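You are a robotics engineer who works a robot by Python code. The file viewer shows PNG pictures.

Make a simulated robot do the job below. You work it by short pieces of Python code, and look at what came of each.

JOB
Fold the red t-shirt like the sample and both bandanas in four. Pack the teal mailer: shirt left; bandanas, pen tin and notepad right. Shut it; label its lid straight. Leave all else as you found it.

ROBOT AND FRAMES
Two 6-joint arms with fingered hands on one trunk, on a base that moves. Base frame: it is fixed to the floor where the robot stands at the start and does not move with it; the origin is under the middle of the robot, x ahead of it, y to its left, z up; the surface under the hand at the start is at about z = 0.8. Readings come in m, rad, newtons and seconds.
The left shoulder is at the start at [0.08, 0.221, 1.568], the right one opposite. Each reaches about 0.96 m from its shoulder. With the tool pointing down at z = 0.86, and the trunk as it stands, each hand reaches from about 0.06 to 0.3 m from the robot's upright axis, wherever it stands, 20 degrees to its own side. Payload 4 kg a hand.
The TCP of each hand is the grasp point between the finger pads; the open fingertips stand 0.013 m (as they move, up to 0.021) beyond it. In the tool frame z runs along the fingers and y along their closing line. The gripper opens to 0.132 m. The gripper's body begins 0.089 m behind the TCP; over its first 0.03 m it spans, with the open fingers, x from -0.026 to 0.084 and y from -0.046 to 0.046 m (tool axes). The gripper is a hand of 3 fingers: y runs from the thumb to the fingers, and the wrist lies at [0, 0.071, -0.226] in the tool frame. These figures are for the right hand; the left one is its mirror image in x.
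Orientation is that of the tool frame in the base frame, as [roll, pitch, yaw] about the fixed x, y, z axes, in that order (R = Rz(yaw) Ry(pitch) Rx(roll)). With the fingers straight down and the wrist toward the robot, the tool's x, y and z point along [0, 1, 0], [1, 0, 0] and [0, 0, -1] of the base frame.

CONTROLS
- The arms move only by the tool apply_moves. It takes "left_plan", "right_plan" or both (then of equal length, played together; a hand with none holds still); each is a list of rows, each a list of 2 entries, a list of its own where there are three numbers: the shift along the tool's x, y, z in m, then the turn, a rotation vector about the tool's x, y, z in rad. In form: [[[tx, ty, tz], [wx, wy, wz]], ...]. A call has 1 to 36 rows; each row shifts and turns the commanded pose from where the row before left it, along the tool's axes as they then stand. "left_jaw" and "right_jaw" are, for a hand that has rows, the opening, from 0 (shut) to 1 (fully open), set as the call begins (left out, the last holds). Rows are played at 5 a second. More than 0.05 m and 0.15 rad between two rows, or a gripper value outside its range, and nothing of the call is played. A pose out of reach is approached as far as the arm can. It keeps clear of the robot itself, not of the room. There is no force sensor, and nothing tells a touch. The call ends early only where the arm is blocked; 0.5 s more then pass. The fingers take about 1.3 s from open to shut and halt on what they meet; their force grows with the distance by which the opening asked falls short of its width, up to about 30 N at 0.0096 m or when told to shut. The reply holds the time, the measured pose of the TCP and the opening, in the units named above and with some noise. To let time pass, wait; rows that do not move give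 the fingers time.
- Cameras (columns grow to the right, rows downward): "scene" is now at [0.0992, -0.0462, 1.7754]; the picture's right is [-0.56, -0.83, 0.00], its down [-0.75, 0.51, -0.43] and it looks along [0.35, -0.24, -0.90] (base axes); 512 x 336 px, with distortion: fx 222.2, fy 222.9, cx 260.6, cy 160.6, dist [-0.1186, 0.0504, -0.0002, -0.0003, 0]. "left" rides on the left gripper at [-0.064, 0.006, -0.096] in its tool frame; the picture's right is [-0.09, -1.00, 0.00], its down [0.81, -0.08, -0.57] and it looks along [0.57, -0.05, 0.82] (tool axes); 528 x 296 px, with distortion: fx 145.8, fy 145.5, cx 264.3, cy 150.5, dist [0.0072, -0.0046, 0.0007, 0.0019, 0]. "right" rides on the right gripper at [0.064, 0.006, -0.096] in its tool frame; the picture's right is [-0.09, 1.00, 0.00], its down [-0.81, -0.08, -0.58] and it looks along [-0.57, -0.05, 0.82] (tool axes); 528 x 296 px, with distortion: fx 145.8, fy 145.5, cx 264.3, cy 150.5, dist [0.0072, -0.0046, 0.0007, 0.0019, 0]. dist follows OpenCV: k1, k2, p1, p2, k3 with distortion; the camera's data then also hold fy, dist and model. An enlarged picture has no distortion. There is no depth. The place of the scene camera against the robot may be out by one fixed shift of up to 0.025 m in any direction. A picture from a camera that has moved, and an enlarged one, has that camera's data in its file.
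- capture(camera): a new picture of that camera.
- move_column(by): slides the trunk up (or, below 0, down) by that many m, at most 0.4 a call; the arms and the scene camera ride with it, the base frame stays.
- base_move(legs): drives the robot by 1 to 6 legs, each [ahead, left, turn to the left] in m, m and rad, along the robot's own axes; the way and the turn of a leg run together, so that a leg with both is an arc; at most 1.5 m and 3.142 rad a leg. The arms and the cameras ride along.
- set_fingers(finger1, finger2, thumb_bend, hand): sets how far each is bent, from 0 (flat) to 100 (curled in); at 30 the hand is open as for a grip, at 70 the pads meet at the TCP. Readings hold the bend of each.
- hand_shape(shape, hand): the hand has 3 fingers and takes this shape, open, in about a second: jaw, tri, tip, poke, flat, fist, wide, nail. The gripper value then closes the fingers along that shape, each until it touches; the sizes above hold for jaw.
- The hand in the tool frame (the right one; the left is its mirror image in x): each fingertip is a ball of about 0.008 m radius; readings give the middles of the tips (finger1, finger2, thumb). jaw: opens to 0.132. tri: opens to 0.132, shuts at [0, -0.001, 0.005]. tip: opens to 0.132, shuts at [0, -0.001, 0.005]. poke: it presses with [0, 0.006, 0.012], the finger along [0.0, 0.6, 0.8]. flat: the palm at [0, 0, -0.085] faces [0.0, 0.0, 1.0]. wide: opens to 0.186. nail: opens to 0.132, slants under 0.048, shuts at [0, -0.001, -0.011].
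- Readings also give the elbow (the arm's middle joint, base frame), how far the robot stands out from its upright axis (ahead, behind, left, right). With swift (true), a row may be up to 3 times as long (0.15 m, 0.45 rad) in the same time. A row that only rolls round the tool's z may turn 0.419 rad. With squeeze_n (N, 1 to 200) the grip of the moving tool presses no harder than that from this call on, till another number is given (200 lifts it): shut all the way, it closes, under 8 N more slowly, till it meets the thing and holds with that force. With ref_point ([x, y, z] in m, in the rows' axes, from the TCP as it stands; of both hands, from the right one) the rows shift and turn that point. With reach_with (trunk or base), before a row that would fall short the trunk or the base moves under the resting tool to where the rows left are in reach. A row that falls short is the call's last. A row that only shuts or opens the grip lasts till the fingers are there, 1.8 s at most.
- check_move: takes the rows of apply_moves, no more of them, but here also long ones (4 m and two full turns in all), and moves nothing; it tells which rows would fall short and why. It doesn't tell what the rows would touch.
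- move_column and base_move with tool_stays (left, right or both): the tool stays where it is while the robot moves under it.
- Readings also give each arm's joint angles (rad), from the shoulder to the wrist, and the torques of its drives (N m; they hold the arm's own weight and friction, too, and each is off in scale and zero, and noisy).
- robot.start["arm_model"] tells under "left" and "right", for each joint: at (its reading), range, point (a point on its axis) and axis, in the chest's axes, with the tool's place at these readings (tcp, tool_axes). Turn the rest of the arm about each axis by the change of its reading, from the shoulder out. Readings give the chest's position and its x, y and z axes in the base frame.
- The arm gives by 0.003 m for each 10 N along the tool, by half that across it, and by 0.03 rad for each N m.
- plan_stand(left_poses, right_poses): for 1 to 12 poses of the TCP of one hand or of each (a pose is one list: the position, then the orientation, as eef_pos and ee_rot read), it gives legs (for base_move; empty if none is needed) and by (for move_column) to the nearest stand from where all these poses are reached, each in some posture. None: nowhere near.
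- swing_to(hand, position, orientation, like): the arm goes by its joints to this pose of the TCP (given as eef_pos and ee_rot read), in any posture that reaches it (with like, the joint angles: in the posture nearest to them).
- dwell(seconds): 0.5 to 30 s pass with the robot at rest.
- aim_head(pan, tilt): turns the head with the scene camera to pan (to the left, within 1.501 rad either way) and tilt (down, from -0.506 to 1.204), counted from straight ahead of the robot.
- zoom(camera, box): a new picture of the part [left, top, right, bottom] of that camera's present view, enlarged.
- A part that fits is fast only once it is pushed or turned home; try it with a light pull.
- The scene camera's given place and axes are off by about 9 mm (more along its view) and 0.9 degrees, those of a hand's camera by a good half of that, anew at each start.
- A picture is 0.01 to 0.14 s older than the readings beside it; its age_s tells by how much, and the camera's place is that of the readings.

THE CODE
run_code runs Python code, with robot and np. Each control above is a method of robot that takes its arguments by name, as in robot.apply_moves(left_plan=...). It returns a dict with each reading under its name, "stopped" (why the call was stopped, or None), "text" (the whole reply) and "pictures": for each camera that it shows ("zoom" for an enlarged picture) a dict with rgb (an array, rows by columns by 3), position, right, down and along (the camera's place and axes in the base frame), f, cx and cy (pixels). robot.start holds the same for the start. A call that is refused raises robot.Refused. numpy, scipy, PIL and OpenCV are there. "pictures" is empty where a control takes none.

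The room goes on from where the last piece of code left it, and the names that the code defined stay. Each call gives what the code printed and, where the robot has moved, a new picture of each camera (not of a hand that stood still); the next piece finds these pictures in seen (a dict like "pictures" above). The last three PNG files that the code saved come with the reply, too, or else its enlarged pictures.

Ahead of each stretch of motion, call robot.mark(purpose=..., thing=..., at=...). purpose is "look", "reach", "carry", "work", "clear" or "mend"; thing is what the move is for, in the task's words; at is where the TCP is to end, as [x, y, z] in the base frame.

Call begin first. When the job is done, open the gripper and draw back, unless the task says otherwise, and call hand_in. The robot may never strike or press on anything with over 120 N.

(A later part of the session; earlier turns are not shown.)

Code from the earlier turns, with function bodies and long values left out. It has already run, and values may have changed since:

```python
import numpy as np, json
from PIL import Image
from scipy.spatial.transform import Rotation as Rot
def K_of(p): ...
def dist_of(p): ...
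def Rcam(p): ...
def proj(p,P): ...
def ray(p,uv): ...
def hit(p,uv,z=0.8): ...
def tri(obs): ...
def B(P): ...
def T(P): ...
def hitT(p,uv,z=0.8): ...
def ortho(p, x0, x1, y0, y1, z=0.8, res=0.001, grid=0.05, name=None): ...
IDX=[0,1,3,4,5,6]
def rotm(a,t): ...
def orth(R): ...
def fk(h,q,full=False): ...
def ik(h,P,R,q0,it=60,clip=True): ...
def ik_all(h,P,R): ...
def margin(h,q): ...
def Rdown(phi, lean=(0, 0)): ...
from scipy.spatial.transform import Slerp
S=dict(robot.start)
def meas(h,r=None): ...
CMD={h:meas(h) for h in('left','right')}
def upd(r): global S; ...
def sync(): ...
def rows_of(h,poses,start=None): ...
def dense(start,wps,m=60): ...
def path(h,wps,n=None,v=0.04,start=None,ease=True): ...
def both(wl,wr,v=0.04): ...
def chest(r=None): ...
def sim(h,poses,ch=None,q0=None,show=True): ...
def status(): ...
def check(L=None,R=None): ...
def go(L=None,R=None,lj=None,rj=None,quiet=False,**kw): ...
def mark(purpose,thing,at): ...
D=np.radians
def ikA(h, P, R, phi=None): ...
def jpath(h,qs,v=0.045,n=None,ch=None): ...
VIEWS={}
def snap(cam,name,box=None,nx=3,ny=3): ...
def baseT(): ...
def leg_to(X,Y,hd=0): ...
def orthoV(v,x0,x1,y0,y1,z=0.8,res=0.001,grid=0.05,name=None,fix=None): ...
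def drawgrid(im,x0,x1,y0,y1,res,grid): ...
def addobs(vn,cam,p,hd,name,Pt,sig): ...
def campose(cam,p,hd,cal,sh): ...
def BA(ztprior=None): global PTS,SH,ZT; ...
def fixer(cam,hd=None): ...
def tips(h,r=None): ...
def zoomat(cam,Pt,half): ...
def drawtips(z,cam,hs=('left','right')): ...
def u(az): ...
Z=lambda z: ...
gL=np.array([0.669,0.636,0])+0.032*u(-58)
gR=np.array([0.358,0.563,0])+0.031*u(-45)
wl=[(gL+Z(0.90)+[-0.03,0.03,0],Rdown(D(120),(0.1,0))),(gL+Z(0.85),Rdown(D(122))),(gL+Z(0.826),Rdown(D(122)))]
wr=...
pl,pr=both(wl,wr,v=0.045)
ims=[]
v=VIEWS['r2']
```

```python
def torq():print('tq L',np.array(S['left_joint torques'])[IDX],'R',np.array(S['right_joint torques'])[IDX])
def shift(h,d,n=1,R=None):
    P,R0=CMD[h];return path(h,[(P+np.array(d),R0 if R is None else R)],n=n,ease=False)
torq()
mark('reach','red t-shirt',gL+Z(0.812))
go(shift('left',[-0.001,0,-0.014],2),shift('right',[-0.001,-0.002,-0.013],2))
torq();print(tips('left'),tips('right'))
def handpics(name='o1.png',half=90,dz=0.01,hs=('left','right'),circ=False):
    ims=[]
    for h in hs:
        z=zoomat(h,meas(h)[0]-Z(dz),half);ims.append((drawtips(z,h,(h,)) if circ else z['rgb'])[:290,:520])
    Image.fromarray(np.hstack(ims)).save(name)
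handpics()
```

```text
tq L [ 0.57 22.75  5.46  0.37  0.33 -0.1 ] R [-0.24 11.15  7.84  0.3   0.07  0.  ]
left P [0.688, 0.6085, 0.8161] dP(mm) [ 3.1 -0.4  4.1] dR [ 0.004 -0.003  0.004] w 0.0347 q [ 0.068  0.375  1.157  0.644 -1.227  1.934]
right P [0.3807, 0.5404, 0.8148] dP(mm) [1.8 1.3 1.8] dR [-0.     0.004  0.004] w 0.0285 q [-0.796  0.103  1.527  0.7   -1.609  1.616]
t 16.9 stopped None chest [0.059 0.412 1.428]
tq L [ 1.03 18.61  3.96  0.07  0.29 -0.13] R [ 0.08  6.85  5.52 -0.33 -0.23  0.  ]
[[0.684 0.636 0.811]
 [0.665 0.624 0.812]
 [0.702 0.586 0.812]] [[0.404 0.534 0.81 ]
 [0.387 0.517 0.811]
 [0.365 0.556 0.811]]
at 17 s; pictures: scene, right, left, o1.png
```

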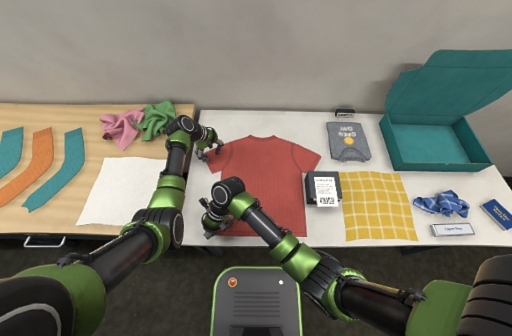

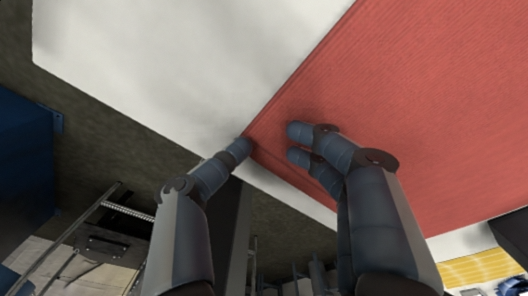

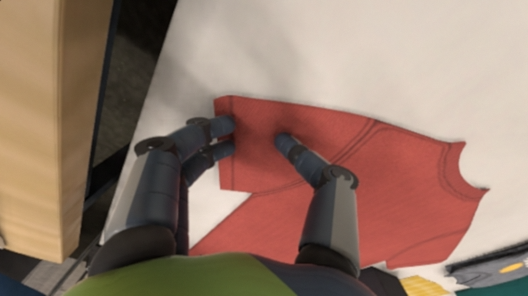

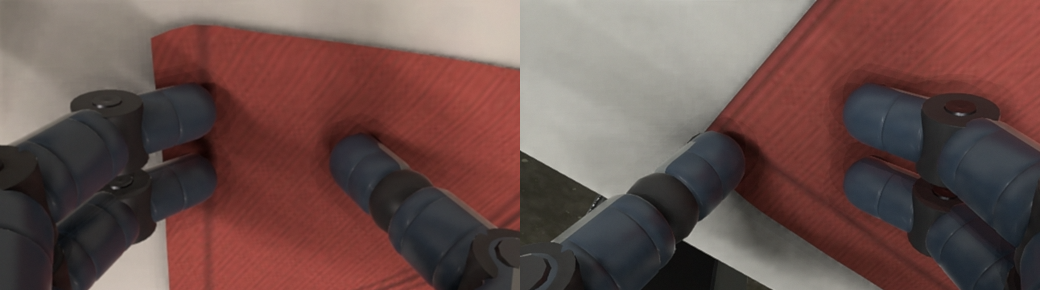

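```python
mark('reach','red t-shirt',CMD['left'][0]+0.015*u(-58))
go(shift('left',0.015*u(-58)+Z(0.0015),4),shift('right',0.012*u(-45)+Z(0.001),4),lj=0,rj=0,squeeze_n=7.5)
torq();print(S['left_fingertips'],S['right_fingertips'],S['left_bend'],S['right_bend'])
handpics()
```

```text
left P [0.6971, 0.5964, 0.8157] dP(mm) [4.2 0.2 2.2] dR [ 0.004 -0.003  0.004] w 0.0037 q [ 0.045  0.4    1.122  0.639 -1.204  1.948]
right P [0.3896, 0.5323, 0.8171] dP(mm) [2.2 1.7 3.1] dR [0.005 0.002 0.001] w 0.0 q [-0.766  0.099  1.534  0.702 -1.63   1.593]
t 18.3 stopped None chest [0.06  0.412 1.428]
tq L [ 1.37 17.46  3.66  0.06  0.28 -0.05] R [-0.49  6.92  5.58 -0.31 -0.14  0.08]
[[-0.0122, 0.0105, 0.0064], [0.0116, 0.0106, 0.0045], [-0.0007, -0.0115, 0.0037]] [[0.011, 0.0077, 0.0057], [-0.0123, 0.0078, 0.0063], [-0.0001, -0.0098, 0.0052]] [69.0, 68.0, 69.0] [70.0, 70.0, 70.0]
at 19 s; pictures: scene, right, left, o1.png
```

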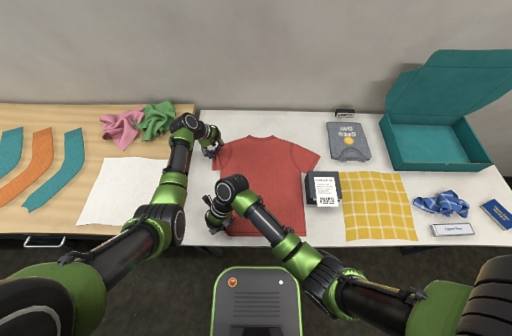

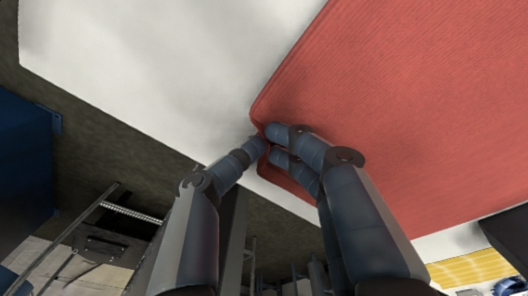

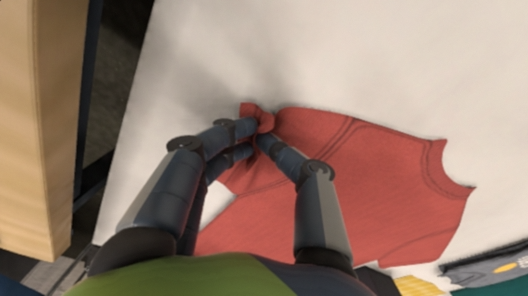

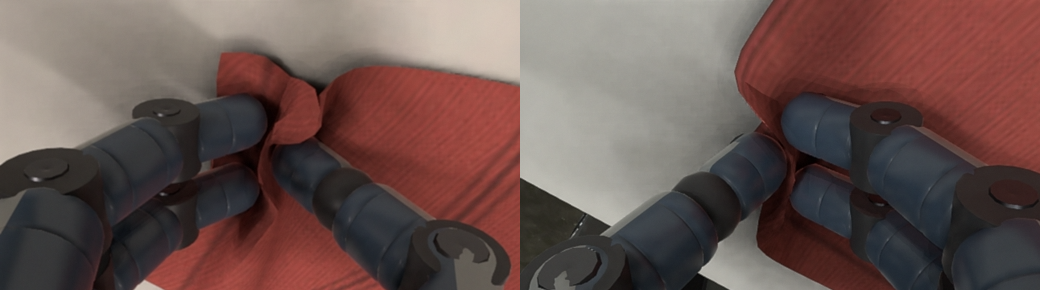

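```python
z=zoomat('right',meas('right')[0],40)
z=zoomat('scene',meas('right')[0],22)
z=zoomat('scene',meas('left')[0],22)
```

```text
at 19 s; pictures: 158_zoom.png, 160_zoom.png, 162_zoom.png
```

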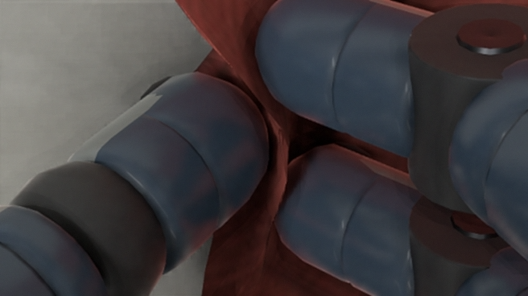

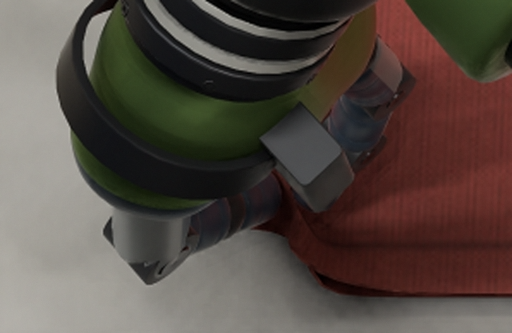

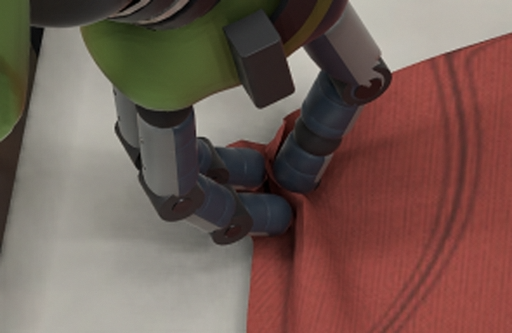

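```python
def arc(P0,P1,hgt,R0,R1,angs):
    sl=Slerp([0,1],Rot.from_matrix([R0,R1]));out=[]
    for a in angs:
        s=(1-np.cos(D(a)))/2
        out.append((np.array(P0)*(1-s)+np.array(P1)*s+Z(hgt*np.sin(D(a))),sl(a/180).as_matrix()))
    return out
A_L=(CMD['left'][0].copy(),np.array([0.693,0.374,0.823]),0.085,CMD['left'][1],Rdown(D(70),(0.2,0)))
A_R=(CMD['right'][0].copy(),np.array([0.388,0.440,0.821]),0.036,CMD['right'][1],Rdown(D(-118)))
angs=[0,8,20,34,48,62,76,90,104,118,132,146,160,172,180]
fl,fr=arc(*A_L,angs),arc(*A_R,angs)
sim('left',fl);sim('right',fr)
print(robot.check_move(left_plan=rows_of('left',fl),right_plan=rows_of('right',fr))['text'])
mark('work','red t-shirt',A_L[1])
go(fl[:6],fr[:6],lj=0,rj=0,squeeze_n=25)
handpics(half=130)
```

```text
left n 15 err 0.0000 margin 0.53 q_end [-0.348  0.581  0.842  0.655 -1.308  1.363]
right n 15 err 0.0000 margin 0.31 q_end [-0.699 -0.253  1.907  0.289 -1.011  2.687]
every row is in reach
left fingertips at the last pose, as now bent (base frame): [[0.797, -0.09, 0.819], [0.785, -0.07, 0.815], [0.778, -0.089, 0.817]]
right fingertips at the last pose, as now bent (base frame): [[0.57, 0.131, 0.814], [0.56, 0.153, 0.814], [0.58, 0.15, 0.815]]
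left P [0.6959, 0.5367, 0.8907] dP(mm) [ 2.9 -0.5 -0.4] dR [0.004 0.001 0.003] w 0.0 q [-0.063  0.403  1.333  0.637 -1.45   1.873]
right P [0.3906, 0.5075, 0.845] dP(mm) [ 3.   0.9 -2.6] dR [0.002 0.007 0.005] w 0.0 q [-0.735 -0.026  1.766  0.646 -1.463  1.977]
t 20.6 stopped None chest [0.06  0.412 1.428]
at 21 s; pictures: scene, right, left, o1.png
```

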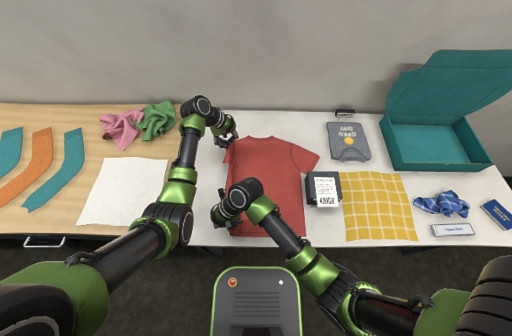

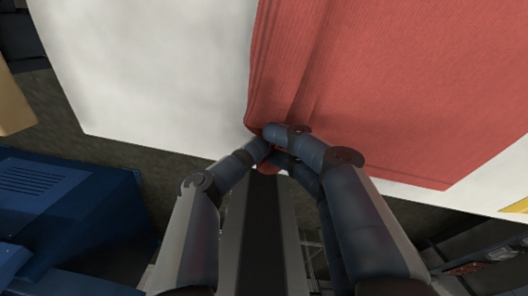

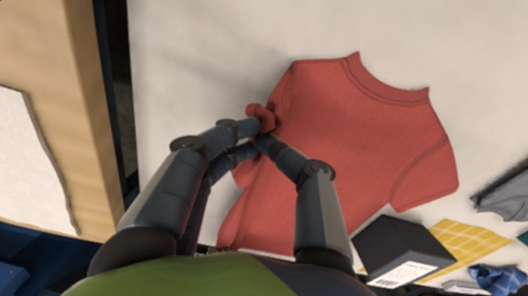

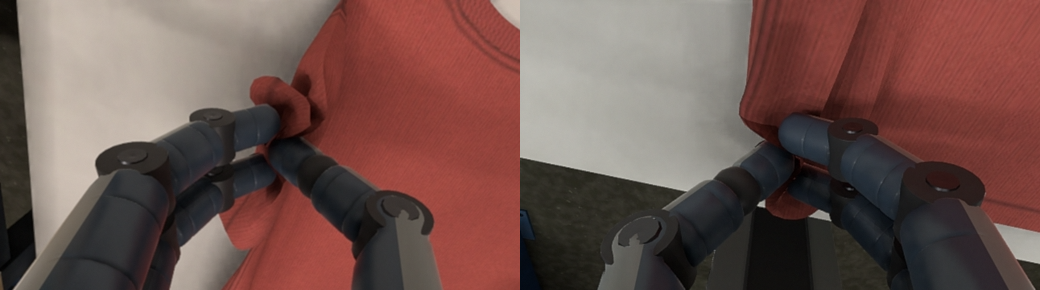

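```python
go(fl[6:],fr[6:])
def look(name='o1.png',x0=0.3,x1=0.85,y0=0.1,y1=0.7,z=0.803,res=0.0008,grid=0.05,cam='scene',n=2,key='tmp'):
    c=robot.capture(camera=cam)['pictures'][cam];fx=fixer(cam)
    g=np.array([[x,y,z] for x in np.linspace(x0,x1,7) for y in np.linspace(y0,y1,7)])
    uv=proj(fx(c),B(g));H,W=c['rgb'].shape[:2]
    lo=np.clip(np.nanmin(uv,0)-3,0,[W,H]);hi=np.clip(np.nanmax(uv,0)+3,0,[W,H])
    v=snap(cam,key,(lo[0],lo[1],hi[0],hi[1]),n,n)
    return orthoV(v,x0,x1,y0,y1,z=z,res=res,grid=grid,name=name,fix=fx)
a=look();handpics('o2.png',half=150)
```

```text
left P [0.6959, 0.3729, 0.8223] dP(mm) [ 2.9 -1.1 -0.7] dR [-0.     0.001  0.005] w 0.0 q [-0.344  0.578  0.852  0.656 -1.309  1.365]
right P [0.3892, 0.4398, 0.8204] dP(mm) [ 1.2 -0.2 -0.6] dR [0.005 0.001 0.005] w 0.0 q [-0.707 -0.251  1.906  0.286 -1.007  2.69 ]
t 23.9 stopped None chest [0.059 0.41  1.428]
at 24 s; pictures: scene, right, left, o1.png, o2.png
```

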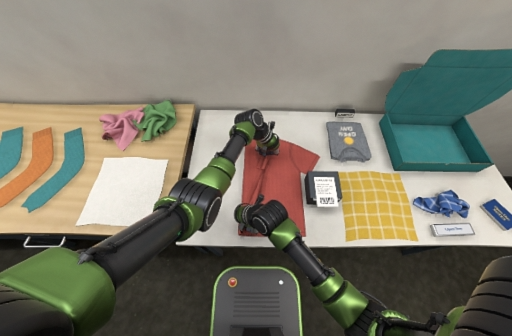

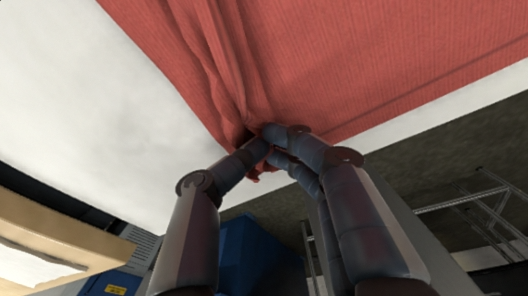

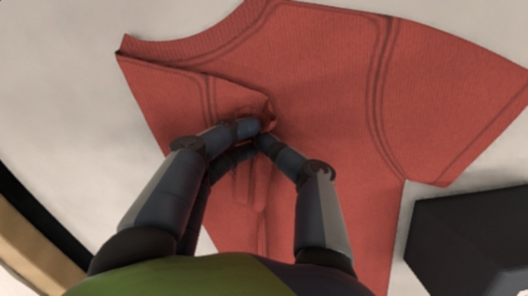

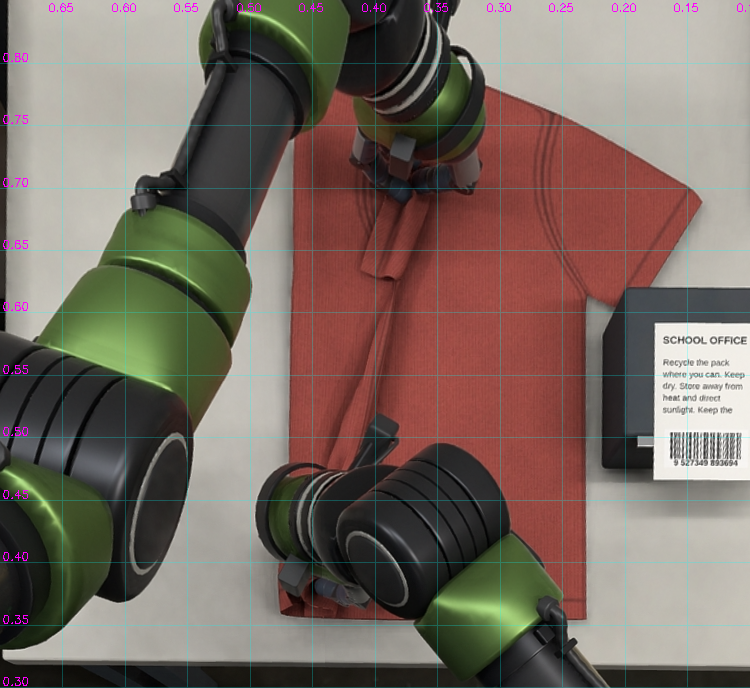

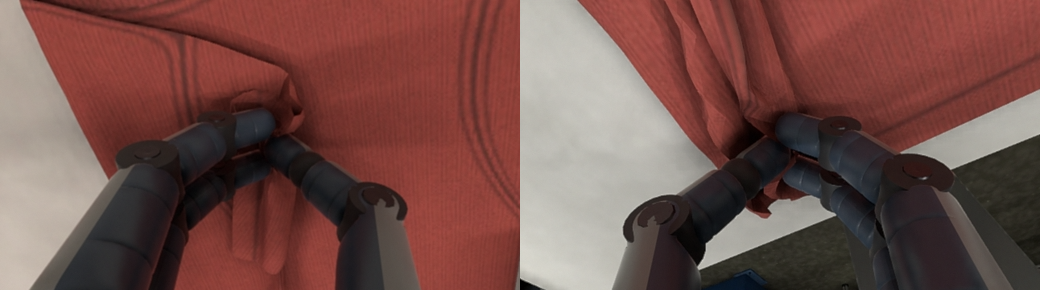

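```python
bl=arc(*A_L,[172,158,142,126,110,94,78,62,48,38,34])
br=arc(*A_R,[170,152,132,112,92,72,52,34,18,6,0])
mark('mend','red t-shirt',br[-1][0])
go(bl,br,quiet=True)
go(None,shift('right',-0.012*u(-45),3),rj=0.030/0.132,quiet=True)
go(None,path('right',[(CMD['right'][0]+Z(0.018),Rdown(D(-38))),(np.array([0.383,0.553,0.834]),Rdown(D(-8)))],v=0.04))
a=look(x0=0.3,x1=0.85,y0=0.1,y1=0.7)
a=look('o2.png',cam='right',x0=0.32,x1=0.55,y0=0.42,y1=0.64,res=0.0004,grid=0.02)
```

```text
left P [0.6938, 0.5794, 0.8613] dP(mm) [ 0.9  2.2 -0.5] dR [-0.002  0.     0.001] w 0.0 q [ 0.016  0.386  1.278  0.644 -1.379  1.895]
right P [0.3837, 0.5535, 0.8334] dP(mm) [ 0.7  0.5 -0.6] dR [-0.003 -0.     0.003] w 0.0291 q [-0.845  0.248  1.395  0.623 -1.995  1.141]
t 30.3 stopped None chest [0.059 0.412 1.428]
at 34 s; pictures: scene, right, left, o1.png, o2.png
```

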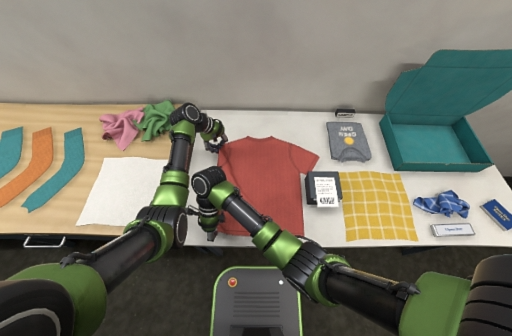

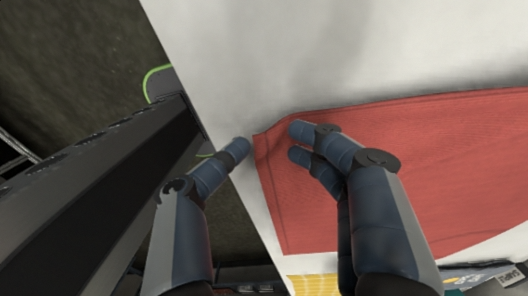

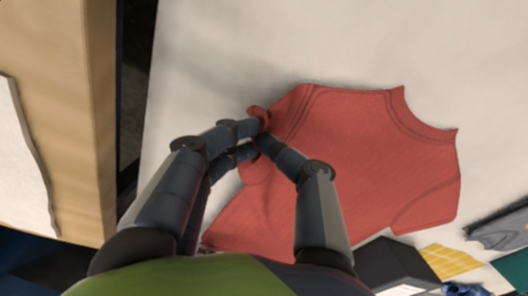

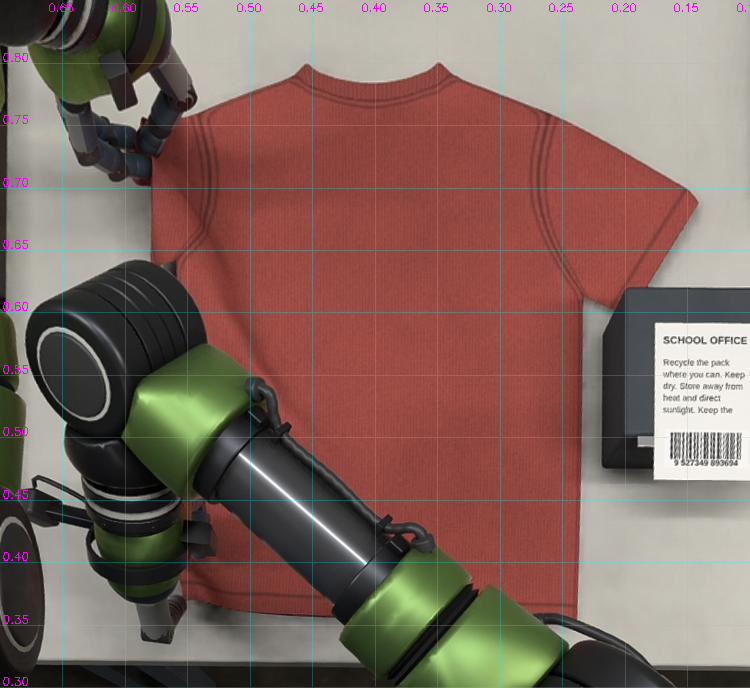

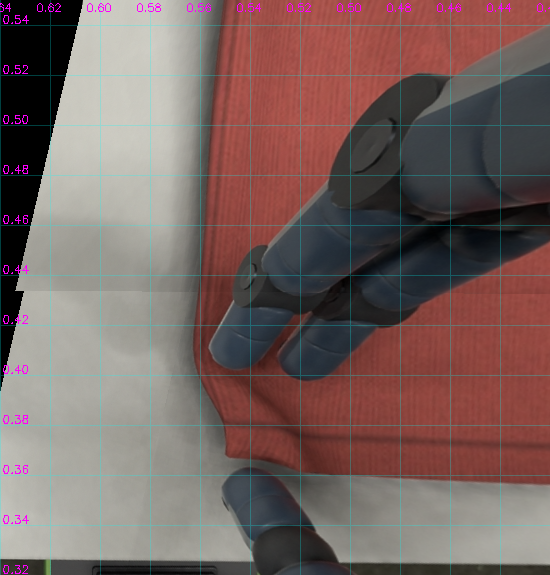

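```python
print(S['left_fingertips'],S['left_bend'])
Ry=lambda a:rotm([0,1,0],a);Rx=lambda a:rotm([1,0,0],a);Rz=lambda a:rotm([0,0,1],a)
C,Rc=chest()
for dz in(0,0.04,0.07):
  for phi,al,be in((0,0.1,0.05),(10,0.1,0.05),(20,0.1,0.05),(10,0.15,0.08),(20,0.15,0.08)):
    R=Rdown(D(phi))@Ry(al)@Rx(be)
    q,e=ik('right',Rc.T@(np.array([0.40,0.552,0.813])-C-Z(dz)),Rc.T@R,S['right_joint angles'],clip=False)
    print(dz,phi,al,be,np.round(R[:,2],2),q[IDX],round(e,4))
z=zoomat('right',np.array([0.39,0.555,0.803]),60)
```

```text
[[-0.0123, 0.0033, 0.0057], [0.0119, 0.0042, 0.0055], [-0.0001, -0.0072, 0.0039]] [71.0, 72.0, 71.0]
0 0 0.1 0.05 [-0.05  0.1  -0.99] [-0.771  0.289  1.259  0.621 -2.003  0.865] 0.0
0 10 0.1 0.05 [-0.07  0.09 -0.99] [-0.788  0.326  1.206  0.544 -2.076  0.707] 0.0
0 20 0.1 0.05 [-0.08  0.08 -0.99] [-0.809  0.36   1.156  0.452 -2.136  0.541] 0.0
0 10 0.15 0.08 [-0.1   0.13 -0.99] [-0.763  0.326  1.194  0.582 -2.08   0.667] 0.0
0 20 0.15 0.08 [-0.13  0.11 -0.99] [-0.784  0.367  1.135  0.487 -2.141  0.502] 0.0
0.04 0 0.1 0.05 [-0.05  0.1  -0.99] [-0.771  0.314  1.104  0.591 -1.897  0.785] 0.0
0.04 10 0.1 0.05 [-0.07  0.09 -0.99] [-0.788  0.355  1.044  0.512 -1.961  0.633] 0.0
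0.04 20 0.1 0.05 [-0.08  0.08 -0.99] [-0.809  0.392  0.987  0.42  -2.012  0.476] 0.0
0.04 10 0.15 0.08 [-0.1   0.13 -0.99] [-0.763  0.357  1.029  0.547 -1.966  0.588] 0.0
0.04 20 0.15 0.08 [-0.13  0.11 -0.99] [-0.784  0.402  0.96   0.452 -2.017  0.431] 0.0
0.07 0 0.1 0.05 [-0.05  0.1  -0.99] [-0.771  0.349  0.962  0.574 -1.806  0.723] 0.0
0.07 10 0.1 0.05 [-0.07  0.09 -0.99] [-0.788  0.394  0.892  0.493 -1.862  0.576] 0.0
0.07 20 0.1 0.05 [-0.08  0.08 -0.99] [-0.809  0.437  0.824  0.401 -1.903  0.425] 0.0
0.07 10 0.15 0.08 [-0.1   0.13 -0.99] [-0.763  0.398  0.873  0.526 -1.867  0.525] 0.0
0.07 20 0.15 0.08 [-0.13  0.11 -0.99] [-0.784  0.45   0.79   0.431 -1.906  0.374] 0.0
at 38 s; pictures: 199_zoom.png
```

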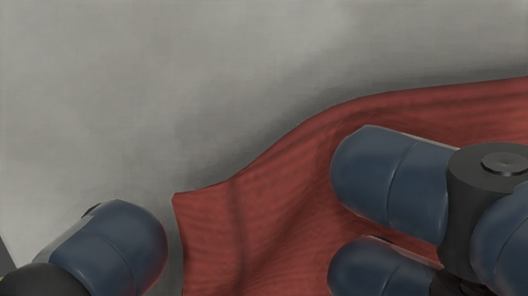

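```python
for phi,al,be in((0,0.1,-0.05),(8,0.12,-0.08),(15,0.12,-0.08),(15,0.12,-0.12),(20,0.12,-0.12)):
    R=Rdown(D(phi))@Ry(al)@Rx(be)
    q,e=ik('right',Rc.T@(np.array([0.40,0.552,0.813])-C),Rc.T@R,S['right_joint angles'],clip=False)
    print(phi,al,be,np.round(R[:,2],2),q[IDX],round(e,4))
for phi,lean in((0,(0,0.9)),(-20,(0.1,0.8)),(-10,(0.1,1.0))):
    q,e=ik('right',Rc.T@(np.array([0.40,0.44,0.825])-C),Rc.T@Rdown(D(phi),lean),S['right_joint angles'],clip=False);print(phi,lean,q[IDX],e)
a=look('o2.png',cam='left',x0=0.32,x1=0.7,y0=0.42,y1=0.66,res=0.0005,grid=0.02)
```

```text
0 0.1 -0.05 [ 0.05  0.1  -0.99] [-0.803  0.238  1.351  0.559 -1.955  0.886] 0.0
8 0.12 -0.08 [ 0.06  0.13 -0.99] [-0.813  0.236  1.357  0.502 -1.992  0.749] 0.0
15 0.12 -0.08 [ 0.05  0.14 -0.99] [-0.82   0.255  1.331  0.454 -2.038  0.632] 0.0
15 0.12 -0.12 [ 0.08  0.15 -0.99] [-0.83   0.232  1.369  0.435 -2.015  0.638] 0.0
20 0.12 -0.12 [ 0.07  0.15 -0.99] [-0.834  0.243  1.353  0.398 -2.044  0.551] 0.0
0 (0, 0.9) [-0.208 -0.073  1.5    0.926 -2.017  0.016] 4.096171082905162e-07
-20 (0.1, 0.8) [-0.21  -0.14   1.581  1.051 -1.895  0.363] 2.1537846404938264e-06
-10 (0.1, 1.0) [-0.152 -0.117  1.472  1.058 -1.943  0.022] 1.4058561764305287e-06
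at 42 s; pictures: o2.png
```

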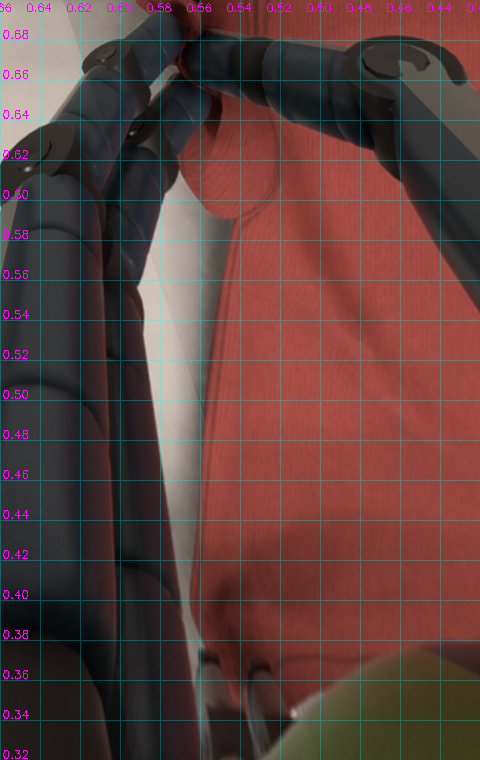

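```python
Rg=Rdown(D(7))@Ry(0.12)@Rx(-0.09)
g=np.array([0.4125,0.5545,0.8135])
pr=path('right',[(g+Z(0.012)+[-0.003,0,0],Rdown(D(2))@Ry(0.12)@Rx(-0.09)),(g,Rg)],v=0.02)
sim('right',pr)
mark('mend','red t-shirt',g)
go(None,pr);print(tips('right'))
z=zoomat('right',meas('right')[0]-Z(0.01),70)
go(None,shift('right',0.012*u(7)+Z(0.001),4),rj=0,squeeze_n=7.5);print(S['right_fingertips'])
z=zoomat('right',meas('right')[0]-Z(0.01),70)
```

```text
right n 6 err 0.0000 margin 0.01 q_end [-0.799  0.259  1.329  0.495 -1.978  0.747]
left P [0.6932, 0.5792, 0.8614] dP(mm) [ 0.3  2.  -0.4] dR [-0.002  0.     0.001] w 0.0 q [ 0.016  0.387  1.274  0.646 -1.377  1.895]
right P [0.4141, 0.5555, 0.8173] dP(mm) [1.6 1.  3.8] dR [0.002 0.009 0.002] w 0.0302 q [-0.805  0.264  1.33   0.504 -1.99   0.759]
t 43.8 stopped None chest [0.058 0.412 1.429]
[[0.436 0.571 0.815]
 [0.438 0.547 0.813]
 [0.391 0.553 0.812]]
left P [0.6939, 0.5791, 0.8614] dP(mm) [ 1.   2.  -0.4] dR [-0.     0.001  0.001] w 0.0 q [ 0.016  0.386  1.276  0.644 -1.379  1.895]
right P [0.4263, 0.5571, 0.8162] dP(mm) [1.9 1.1 1.7] dR [ 0.002 -0.     0.005] w 0.0001 q [-0.791  0.286  1.302  0.489 -1.984  0.735]
t 45.5 stopped None chest [0.059 0.412 1.429]
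[[0.0117, 0.0065, 0.0048], [-0.0124, 0.0074, 0.005], [0.0004, -0.0092, 0.0038]]
at 46 s; pictures: scene, right, 208_zoom.png, 211_zoom.png
```

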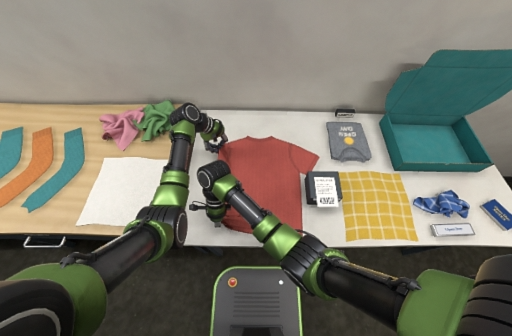

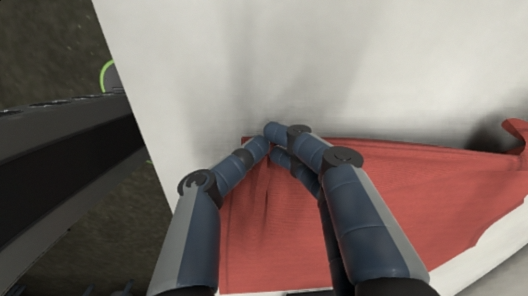

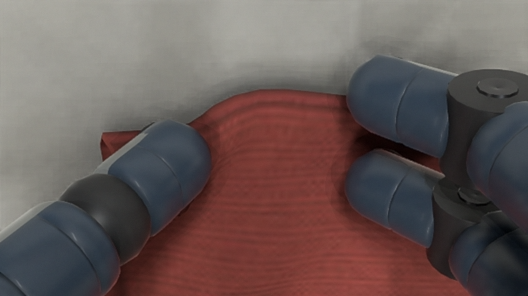

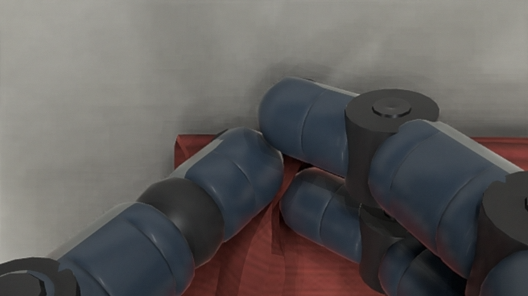

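```python
PL0=np.array([0.693,0.596,0.8135]);
A_L=(PL0,np.array([0.693,0.419,0.823]),0.070,Rdown(D(122)),Rdown(D(80),(0.15,0)))
A_R=(CMD['right'][0].copy(),np.array([0.424,0.450,0.824]),0.042,CMD['right'][1],Rdown(D(-22),(0.1,0.55)))
fl=arc(*A_L,[41,43,48,56,66,78,90,104,118,132,146,160,172,180])
fr=arc(*A_R,[0,8,20,34,50,68,86,104,118,132,146,160,172,180])
print(CMD['left'][0],fl[0][0])
sim('left',fl);print(sim('right',fr)[:,5])
mark('work','red t-shirt',A_L[1])
go(fl[:7],fr[:7],rj=0,lj=0,squeeze_n=25);print(S['right_fingertips'])
z=zoomat('right',meas('right')[0]-Z(0.01),110)
```

```text
[0.693 0.577 0.862] [0.693 0.574 0.861]
left n 14 err 0.0000 margin 0.57 q_end [-0.266  0.524  0.937  0.68  -1.315  1.48 ]
right n 14 err 0.0002 margin 0.00 q_end [-0.331 -0.069  1.62   0.915 -1.859  0.64 ]
[-1.977 -1.981 -1.988 -1.996 -2.003 -2.007 -2.006 -1.997 -1.984 -1.966 -1.942 -1.912 -1.882 -1.859]
left P [0.6969, 0.5084, 0.887] dP(mm) [ 3.9  0.9 -1.2] dR [-0.004 -0.003  0.002] w 0.0 q [-0.108  0.412  1.311  0.649 -1.438  1.85 ]
right P [0.4257, 0.5065, 0.8605] dP(mm) [ 1.5 -0.2 -0.3] dR [0.003 0.001 0.003] w 0.0 q [-0.597  0.093  1.641  0.731 -2.004  0.815]
t 47.9 stopped None chest [0.059 0.412 1.429]
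[[0.0123, -0.0028, 0.0032], [-0.0122, 0.0067, 0.0061], [0.0001, -0.0065, 0.0038]]
at 48 s; pictures: scene, right, left, 215_zoom.png
```

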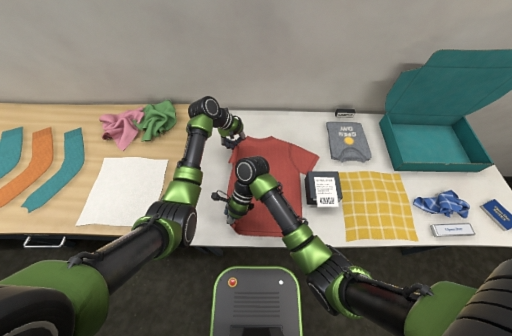

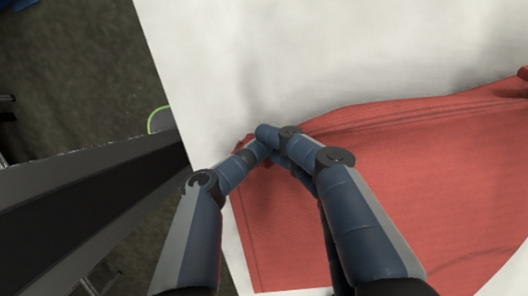

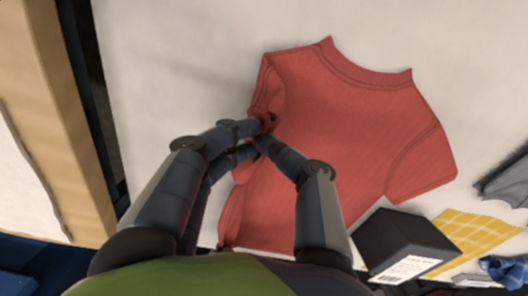

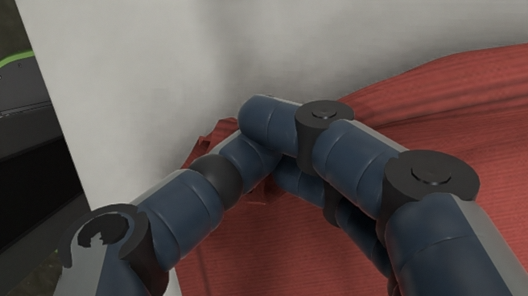

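```python
go(fl[7:],fr[7:])
a=look();handpics('o2.png',half=150)
```

```text
left P [0.6943, 0.4164, 0.8223] dP(mm) [ 1.3 -2.6 -0.7] dR [-0.004 -0.002  0.004] w 0.0 q [-0.264  0.51   0.963  0.684 -1.321  1.485]
right P [0.4269, 0.4503, 0.8253] dP(mm) [2.9 0.3 1.3] dR [-0.001 -0.002  0.001] w 0.0 q [-0.342 -0.072  1.63   0.915 -1.854  0.649]
t 53.8 stopped None chest [0.059 0.412 1.427]
at 56 s; pictures: scene, right, left, o1.png, o2.png
```

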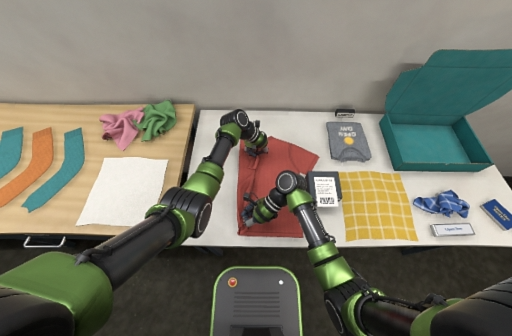

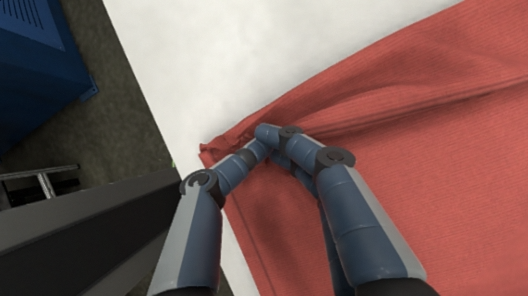

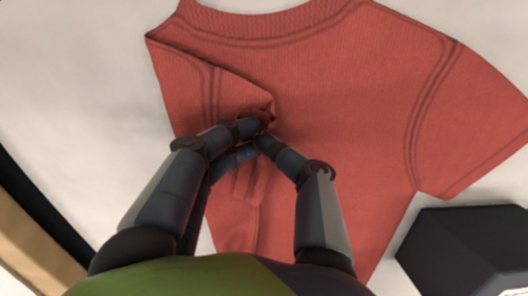

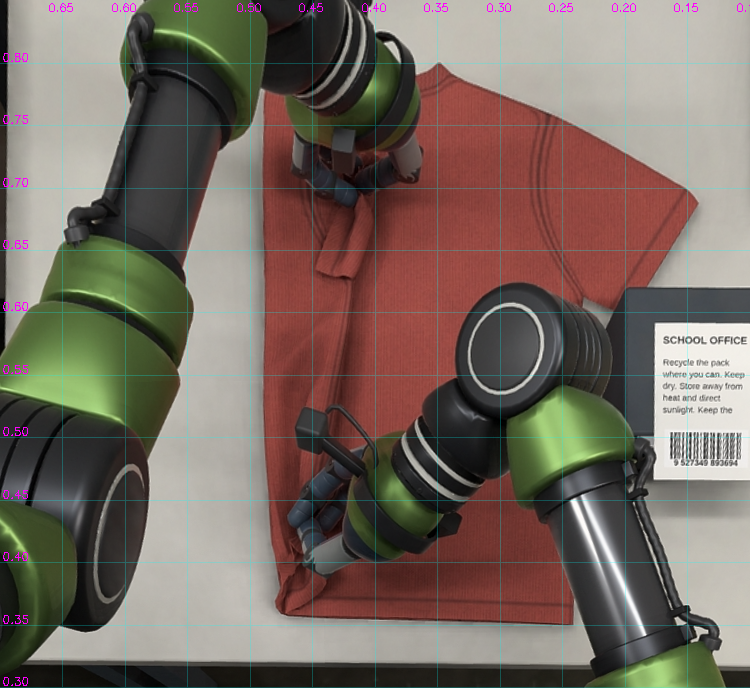

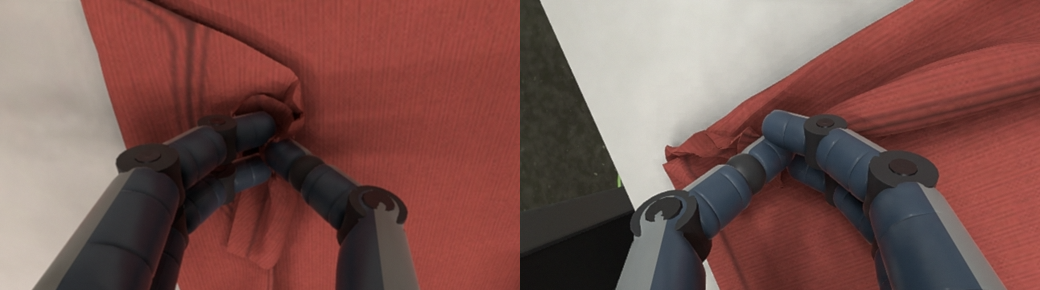

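```python
PL,RL=CMD['left'];PR,RR=CMD['right']
pl=[(PL,RL),(PL+[0,-0.002,0.001],RL),(PL+[0,-0.008,0.006],RL),(PL+[0,-0.014,0.02],RL),(PL+[-0.005,-0.01,0.045],RL),(PL+[-0.01,0,0.07],RL)]
pr=[(PR,RR),(PR+[-0.008,0,0.001],RR),(PR+[-0.016,-0.006,0.005],RR),(PR+[-0.02,-0.018,0.018],RR),(PR+[-0.015,-0.035,0.04],Rdown(D(-28),(0.1,0.5))),(PR+[-0.005,-0.055,0.065],Rdown(D(-35),(0.1,0.45)))]
sim('right',pr)
mark('clear','red t-shirt',pl[-1][0])
go(pl,pr,lj=0.032/0.132,rj=0.032/0.132,squeeze_n=25)
a=look();handpics('o2.png',half=190,dz=0.05)
```

```text
right n 6 err 0.0000 margin 0.01 q_end [-0.203 -0.141  1.903  0.981 -2.     0.977]
left P [0.6839, 0.4199, 0.8917] dP(mm) [ 0.9  0.9 -1.3] dR [-0.004 -0.002  0.004] w 0.0324 q [-0.264  0.452  1.257  0.66  -1.504  1.634]
right P [0.4194, 0.3945, 0.8879] dP(mm) [ 0.4 -0.5 -1.1] dR [ 0.003 -0.001  0.002] w 0.0316 q [-0.213 -0.15   1.908  0.981 -1.99   0.976]
t 58.1 stopped None chest [0.059 0.412 1.427]
at 58 s; pictures: scene, right, left, o1.png, o2.png
```

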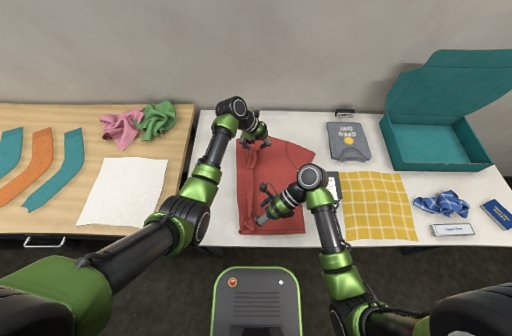

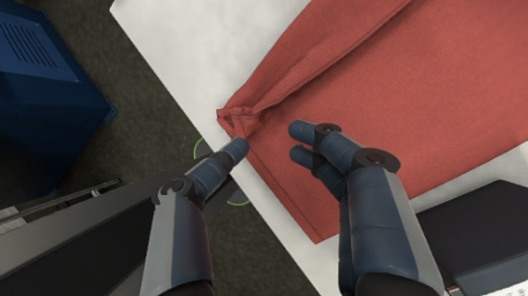

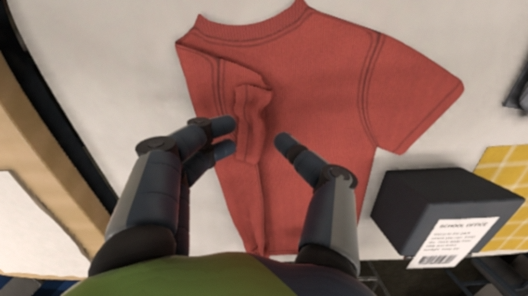

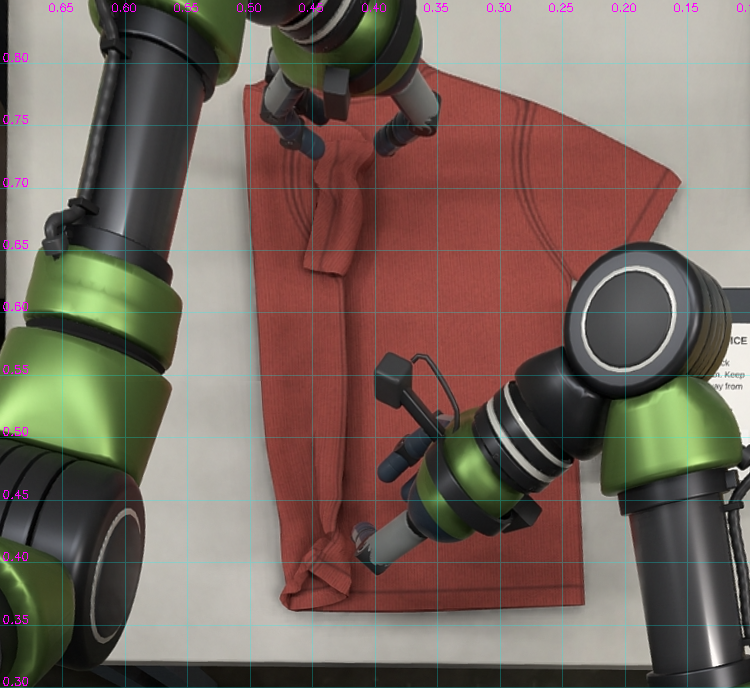

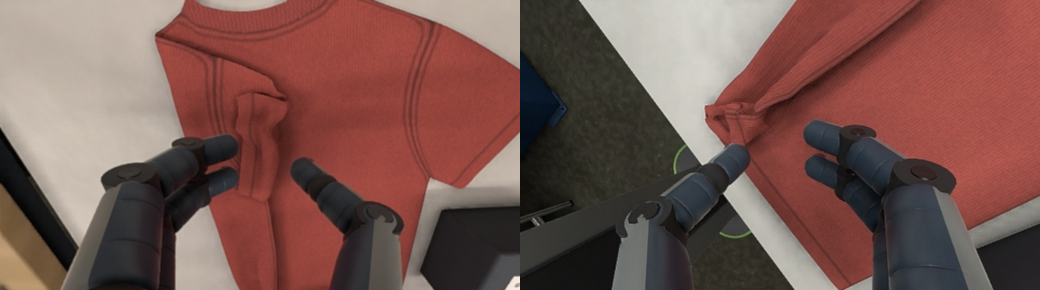

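```python
z=zoomat('right',np.array([0.385,0.45,0.805]),45)
z=zoomat('scene',np.array([0.40,0.45,0.805]),22)
a=look('o1.png',cam='left',x0=0.5,x1=0.85,y0=0.12,y1=0.56,res=0.0006,grid=0.05,n=3)
```

```text
at 58 s; pictures: o1.png
```

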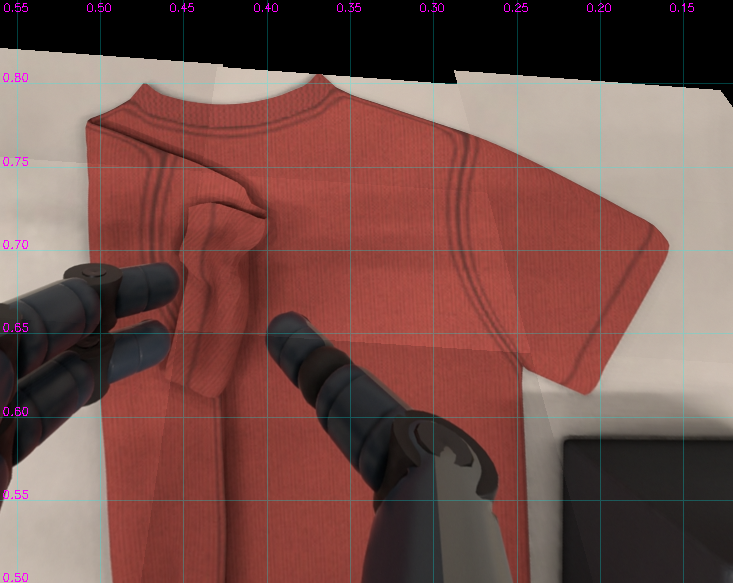

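```python
z=zoomat('right',np.array([0.385,0.45,0.805]),45)
z=zoomat('scene',np.array([0.40,0.45,0.805]),22)
```

```text
at 58 s; pictures: 257_zoom.png, 259_zoom.png
```

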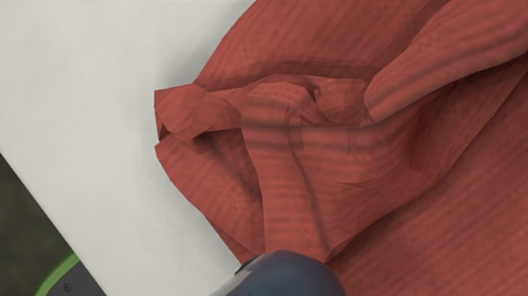

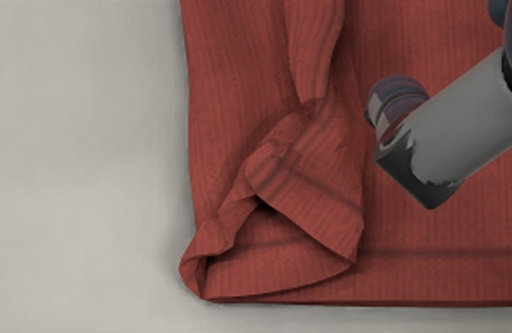

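```python
gR=np.array([0.676,0.173,0])+0.030*u(61.4);gL=np.array([0.392,0.2385,0])
RgL=Rdown(D(1))@Ry(-0.12)@Rx(-0.09);RgR=Rdown(D(-119))
wr=[([0.50,0.27,0.935],Rdown(D(-75),(0.25,0.25))),([0.655,0.197,0.915],Rdown(D(-112),(0.1,0))),(gR+Z(0.86),RgR),(gR+Z(0.828),RgR)]
wl=[([0.57,0.44,0.905],Rdown(D(68),(0.2,-0.05))),([0.43,0.32,0.875],Rdown(D(28),(0.18,-0.15))),(gL+[0.002,0.008,0.845],Rdown(D(8))@Ry(-0.14)@Rx(-0.12)),(gL+Z(0.826),RgL)]
pl,pr=both(wl,wr,v=0.04)
print(sim('left',pl)[:,5]);sim('right',pr)
r=robot.check_move(left_plan=rows_of('left',pl),right_plan=rows_of('right',pr));print(r['text'])
def ok(L=None,R=None):
    a={}
    if L is not None:a['left_plan']=rows_of('left',L)
    if R is not None:a['right_plan']=rows_of('right',R)
    t=robot.check_move(**a)['text']
    if not t.startswith('every row'):print(t)
    return t.startswith('every row')
if r['text'].startswith('every row'):
    mark('reach','red t-shirt',pr[-1][0])
    go(pl,pr,lj=0.025/0.132,rj=0.030/0.132)
    print(tips('left'),tips('right'))
    a=look('o1.png',cam='left',x0=0.33,x1=0.50,y0=0.16,y1=0.34,z=0.802,res=0.0003,grid=0.02)
    a=look('o2.png',cam='right',x0=0.58,x1=0.78,y0=0.12,y1=0.32,z=0.802,res=0.0003,grid=0.02)
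```

```text
left n 18 err 0.0000 margin 0.11 q_end [-0.876  0.266  1.356  0.565 -1.901  0.966]
[-1.542 -1.607 -1.661 -1.701 -1.743 -1.783 -1.808 -1.823 -1.83  -1.833 -1.836 -1.841 -1.853 -1.858 -1.864 -1.878 -1.894 -1.901]
right n 18 err 0.0000 margin 0.00 q_end [ 0.107  0.406  1.145  0.662 -1.302  1.871]
every row is in reach
left fingertips at the last pose, as now bent (base frame): [[0.474, -0.05, 0.824], [0.487, -0.03, 0.82], [0.439, -0.013, 0.819]]
right fingertips at the last pose, as now bent (base frame): [[0.67, -0.246, 0.821], [0.658, -0.225, 0.822], [0.707, -0.214, 0.823]]
left P [0.3955, 0.2376, 0.8246] dP(mm) [ 3.5 -0.9 -1.4] dR [ 0.003 -0.002  0.003] w 0.0238 q [-0.876  0.258  1.365  0.56  -1.899  0.969]
right P [0.6927, 0.1996, 0.8272] dP(mm) [ 2.4  0.3 -0.8] dR [ 0.004 -0.001  0.004] w 0.0301 q [ 0.101  0.398  1.159  0.663 -1.302  1.874]
t 63.0 stopped None chest [0.06  0.408 1.427]
[[0.416 0.226 0.823]
 [0.416 0.249 0.819]
 [0.375 0.236 0.819]] [[0.691 0.174 0.821]
 [0.672 0.186 0.823]
 [0.705 0.221 0.824]]
at 63 s; pictures: scene, right, left, o1.png, o2.png
```

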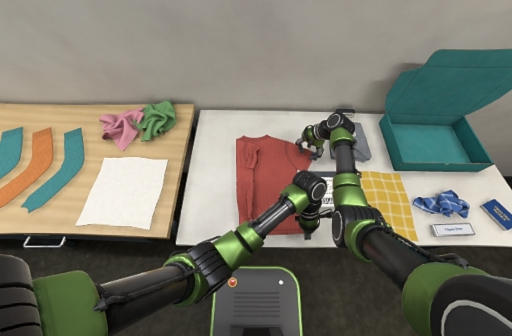

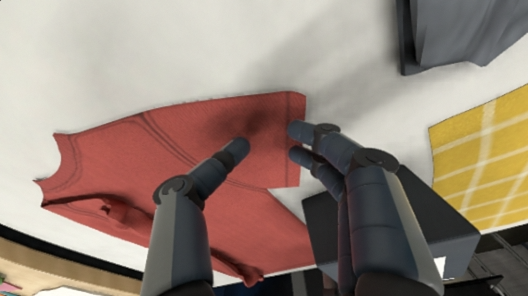

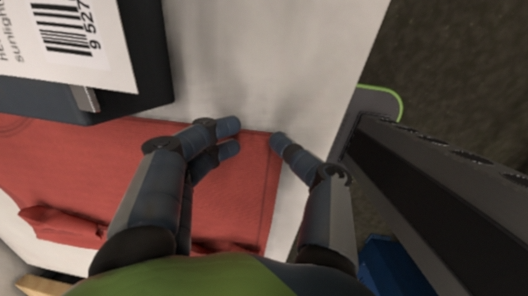

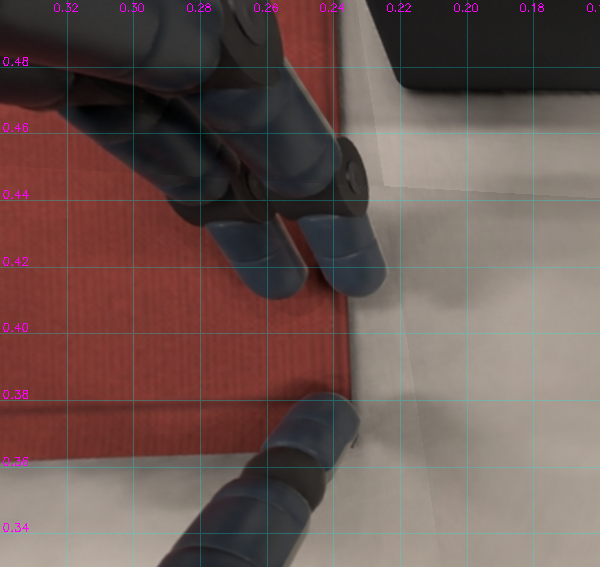

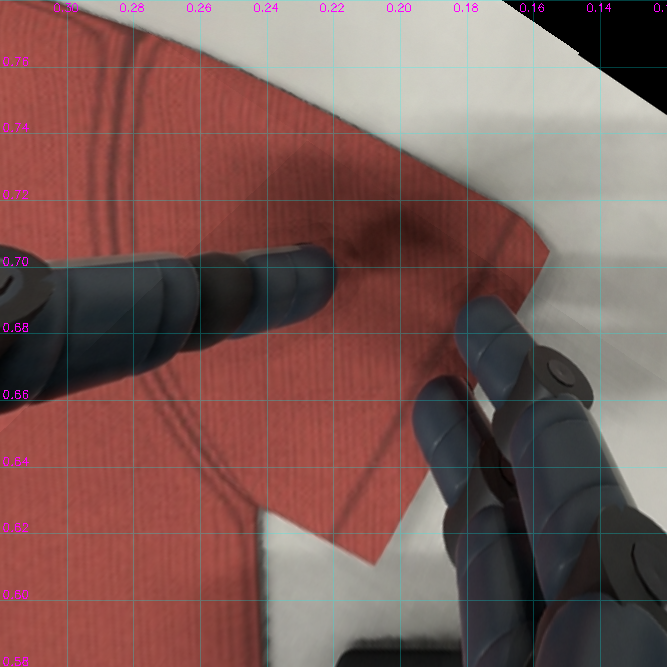

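```python
mark('reach','red t-shirt',CMD['right'][0]-Z(0.014))
go(shift('left',[-0.003,0.002,-0.012],2),shift('right',[-0.001,-0.002,-0.0145],2),quiet=True);print(tips('left'),tips('right'))
go(shift('left',0.009*u(1)+Z(0.0005),3),shift('right',0.013*u(61)+Z(0.0005),3),lj=0,rj=0,squeeze_n=7.5)
print(S['left_fingertips'],S['right_fingertips'])
handpics(half=70)
```

```text
[[0.412 0.227 0.816]
 [0.412 0.25  0.812]
 [0.372 0.237 0.812]] [[0.692 0.172 0.81 ]
 [0.671 0.183 0.811]
 [0.704 0.219 0.812]]
left P [0.4024, 0.2394, 0.8167] dP(mm) [ 4.4 -1.3  2.2] dR [0.005 0.001 0.004] w 0.0014 q [-0.859  0.271  1.323  0.553 -1.883  0.935]
right P [0.6978, 0.2098, 0.8165] dP(mm) [2.1 1.1 2.5] dR [ 0.002 -0.002  0.003] w 0.0055 q [ 0.08   0.417  1.096  0.667 -1.255  1.862]
t 65.2 stopped None chest [0.058 0.41  1.428]
[[-0.0121, 0.0069, 0.0043], [0.0122, 0.0091, 0.005], [0.0, -0.01, 0.0038]] [[0.012, 0.0126, 0.0045], [-0.0119, 0.0144, 0.0052], [0.0001, -0.011, 0.0044]]
at 66 s; pictures: scene, right, left, o1.png
```

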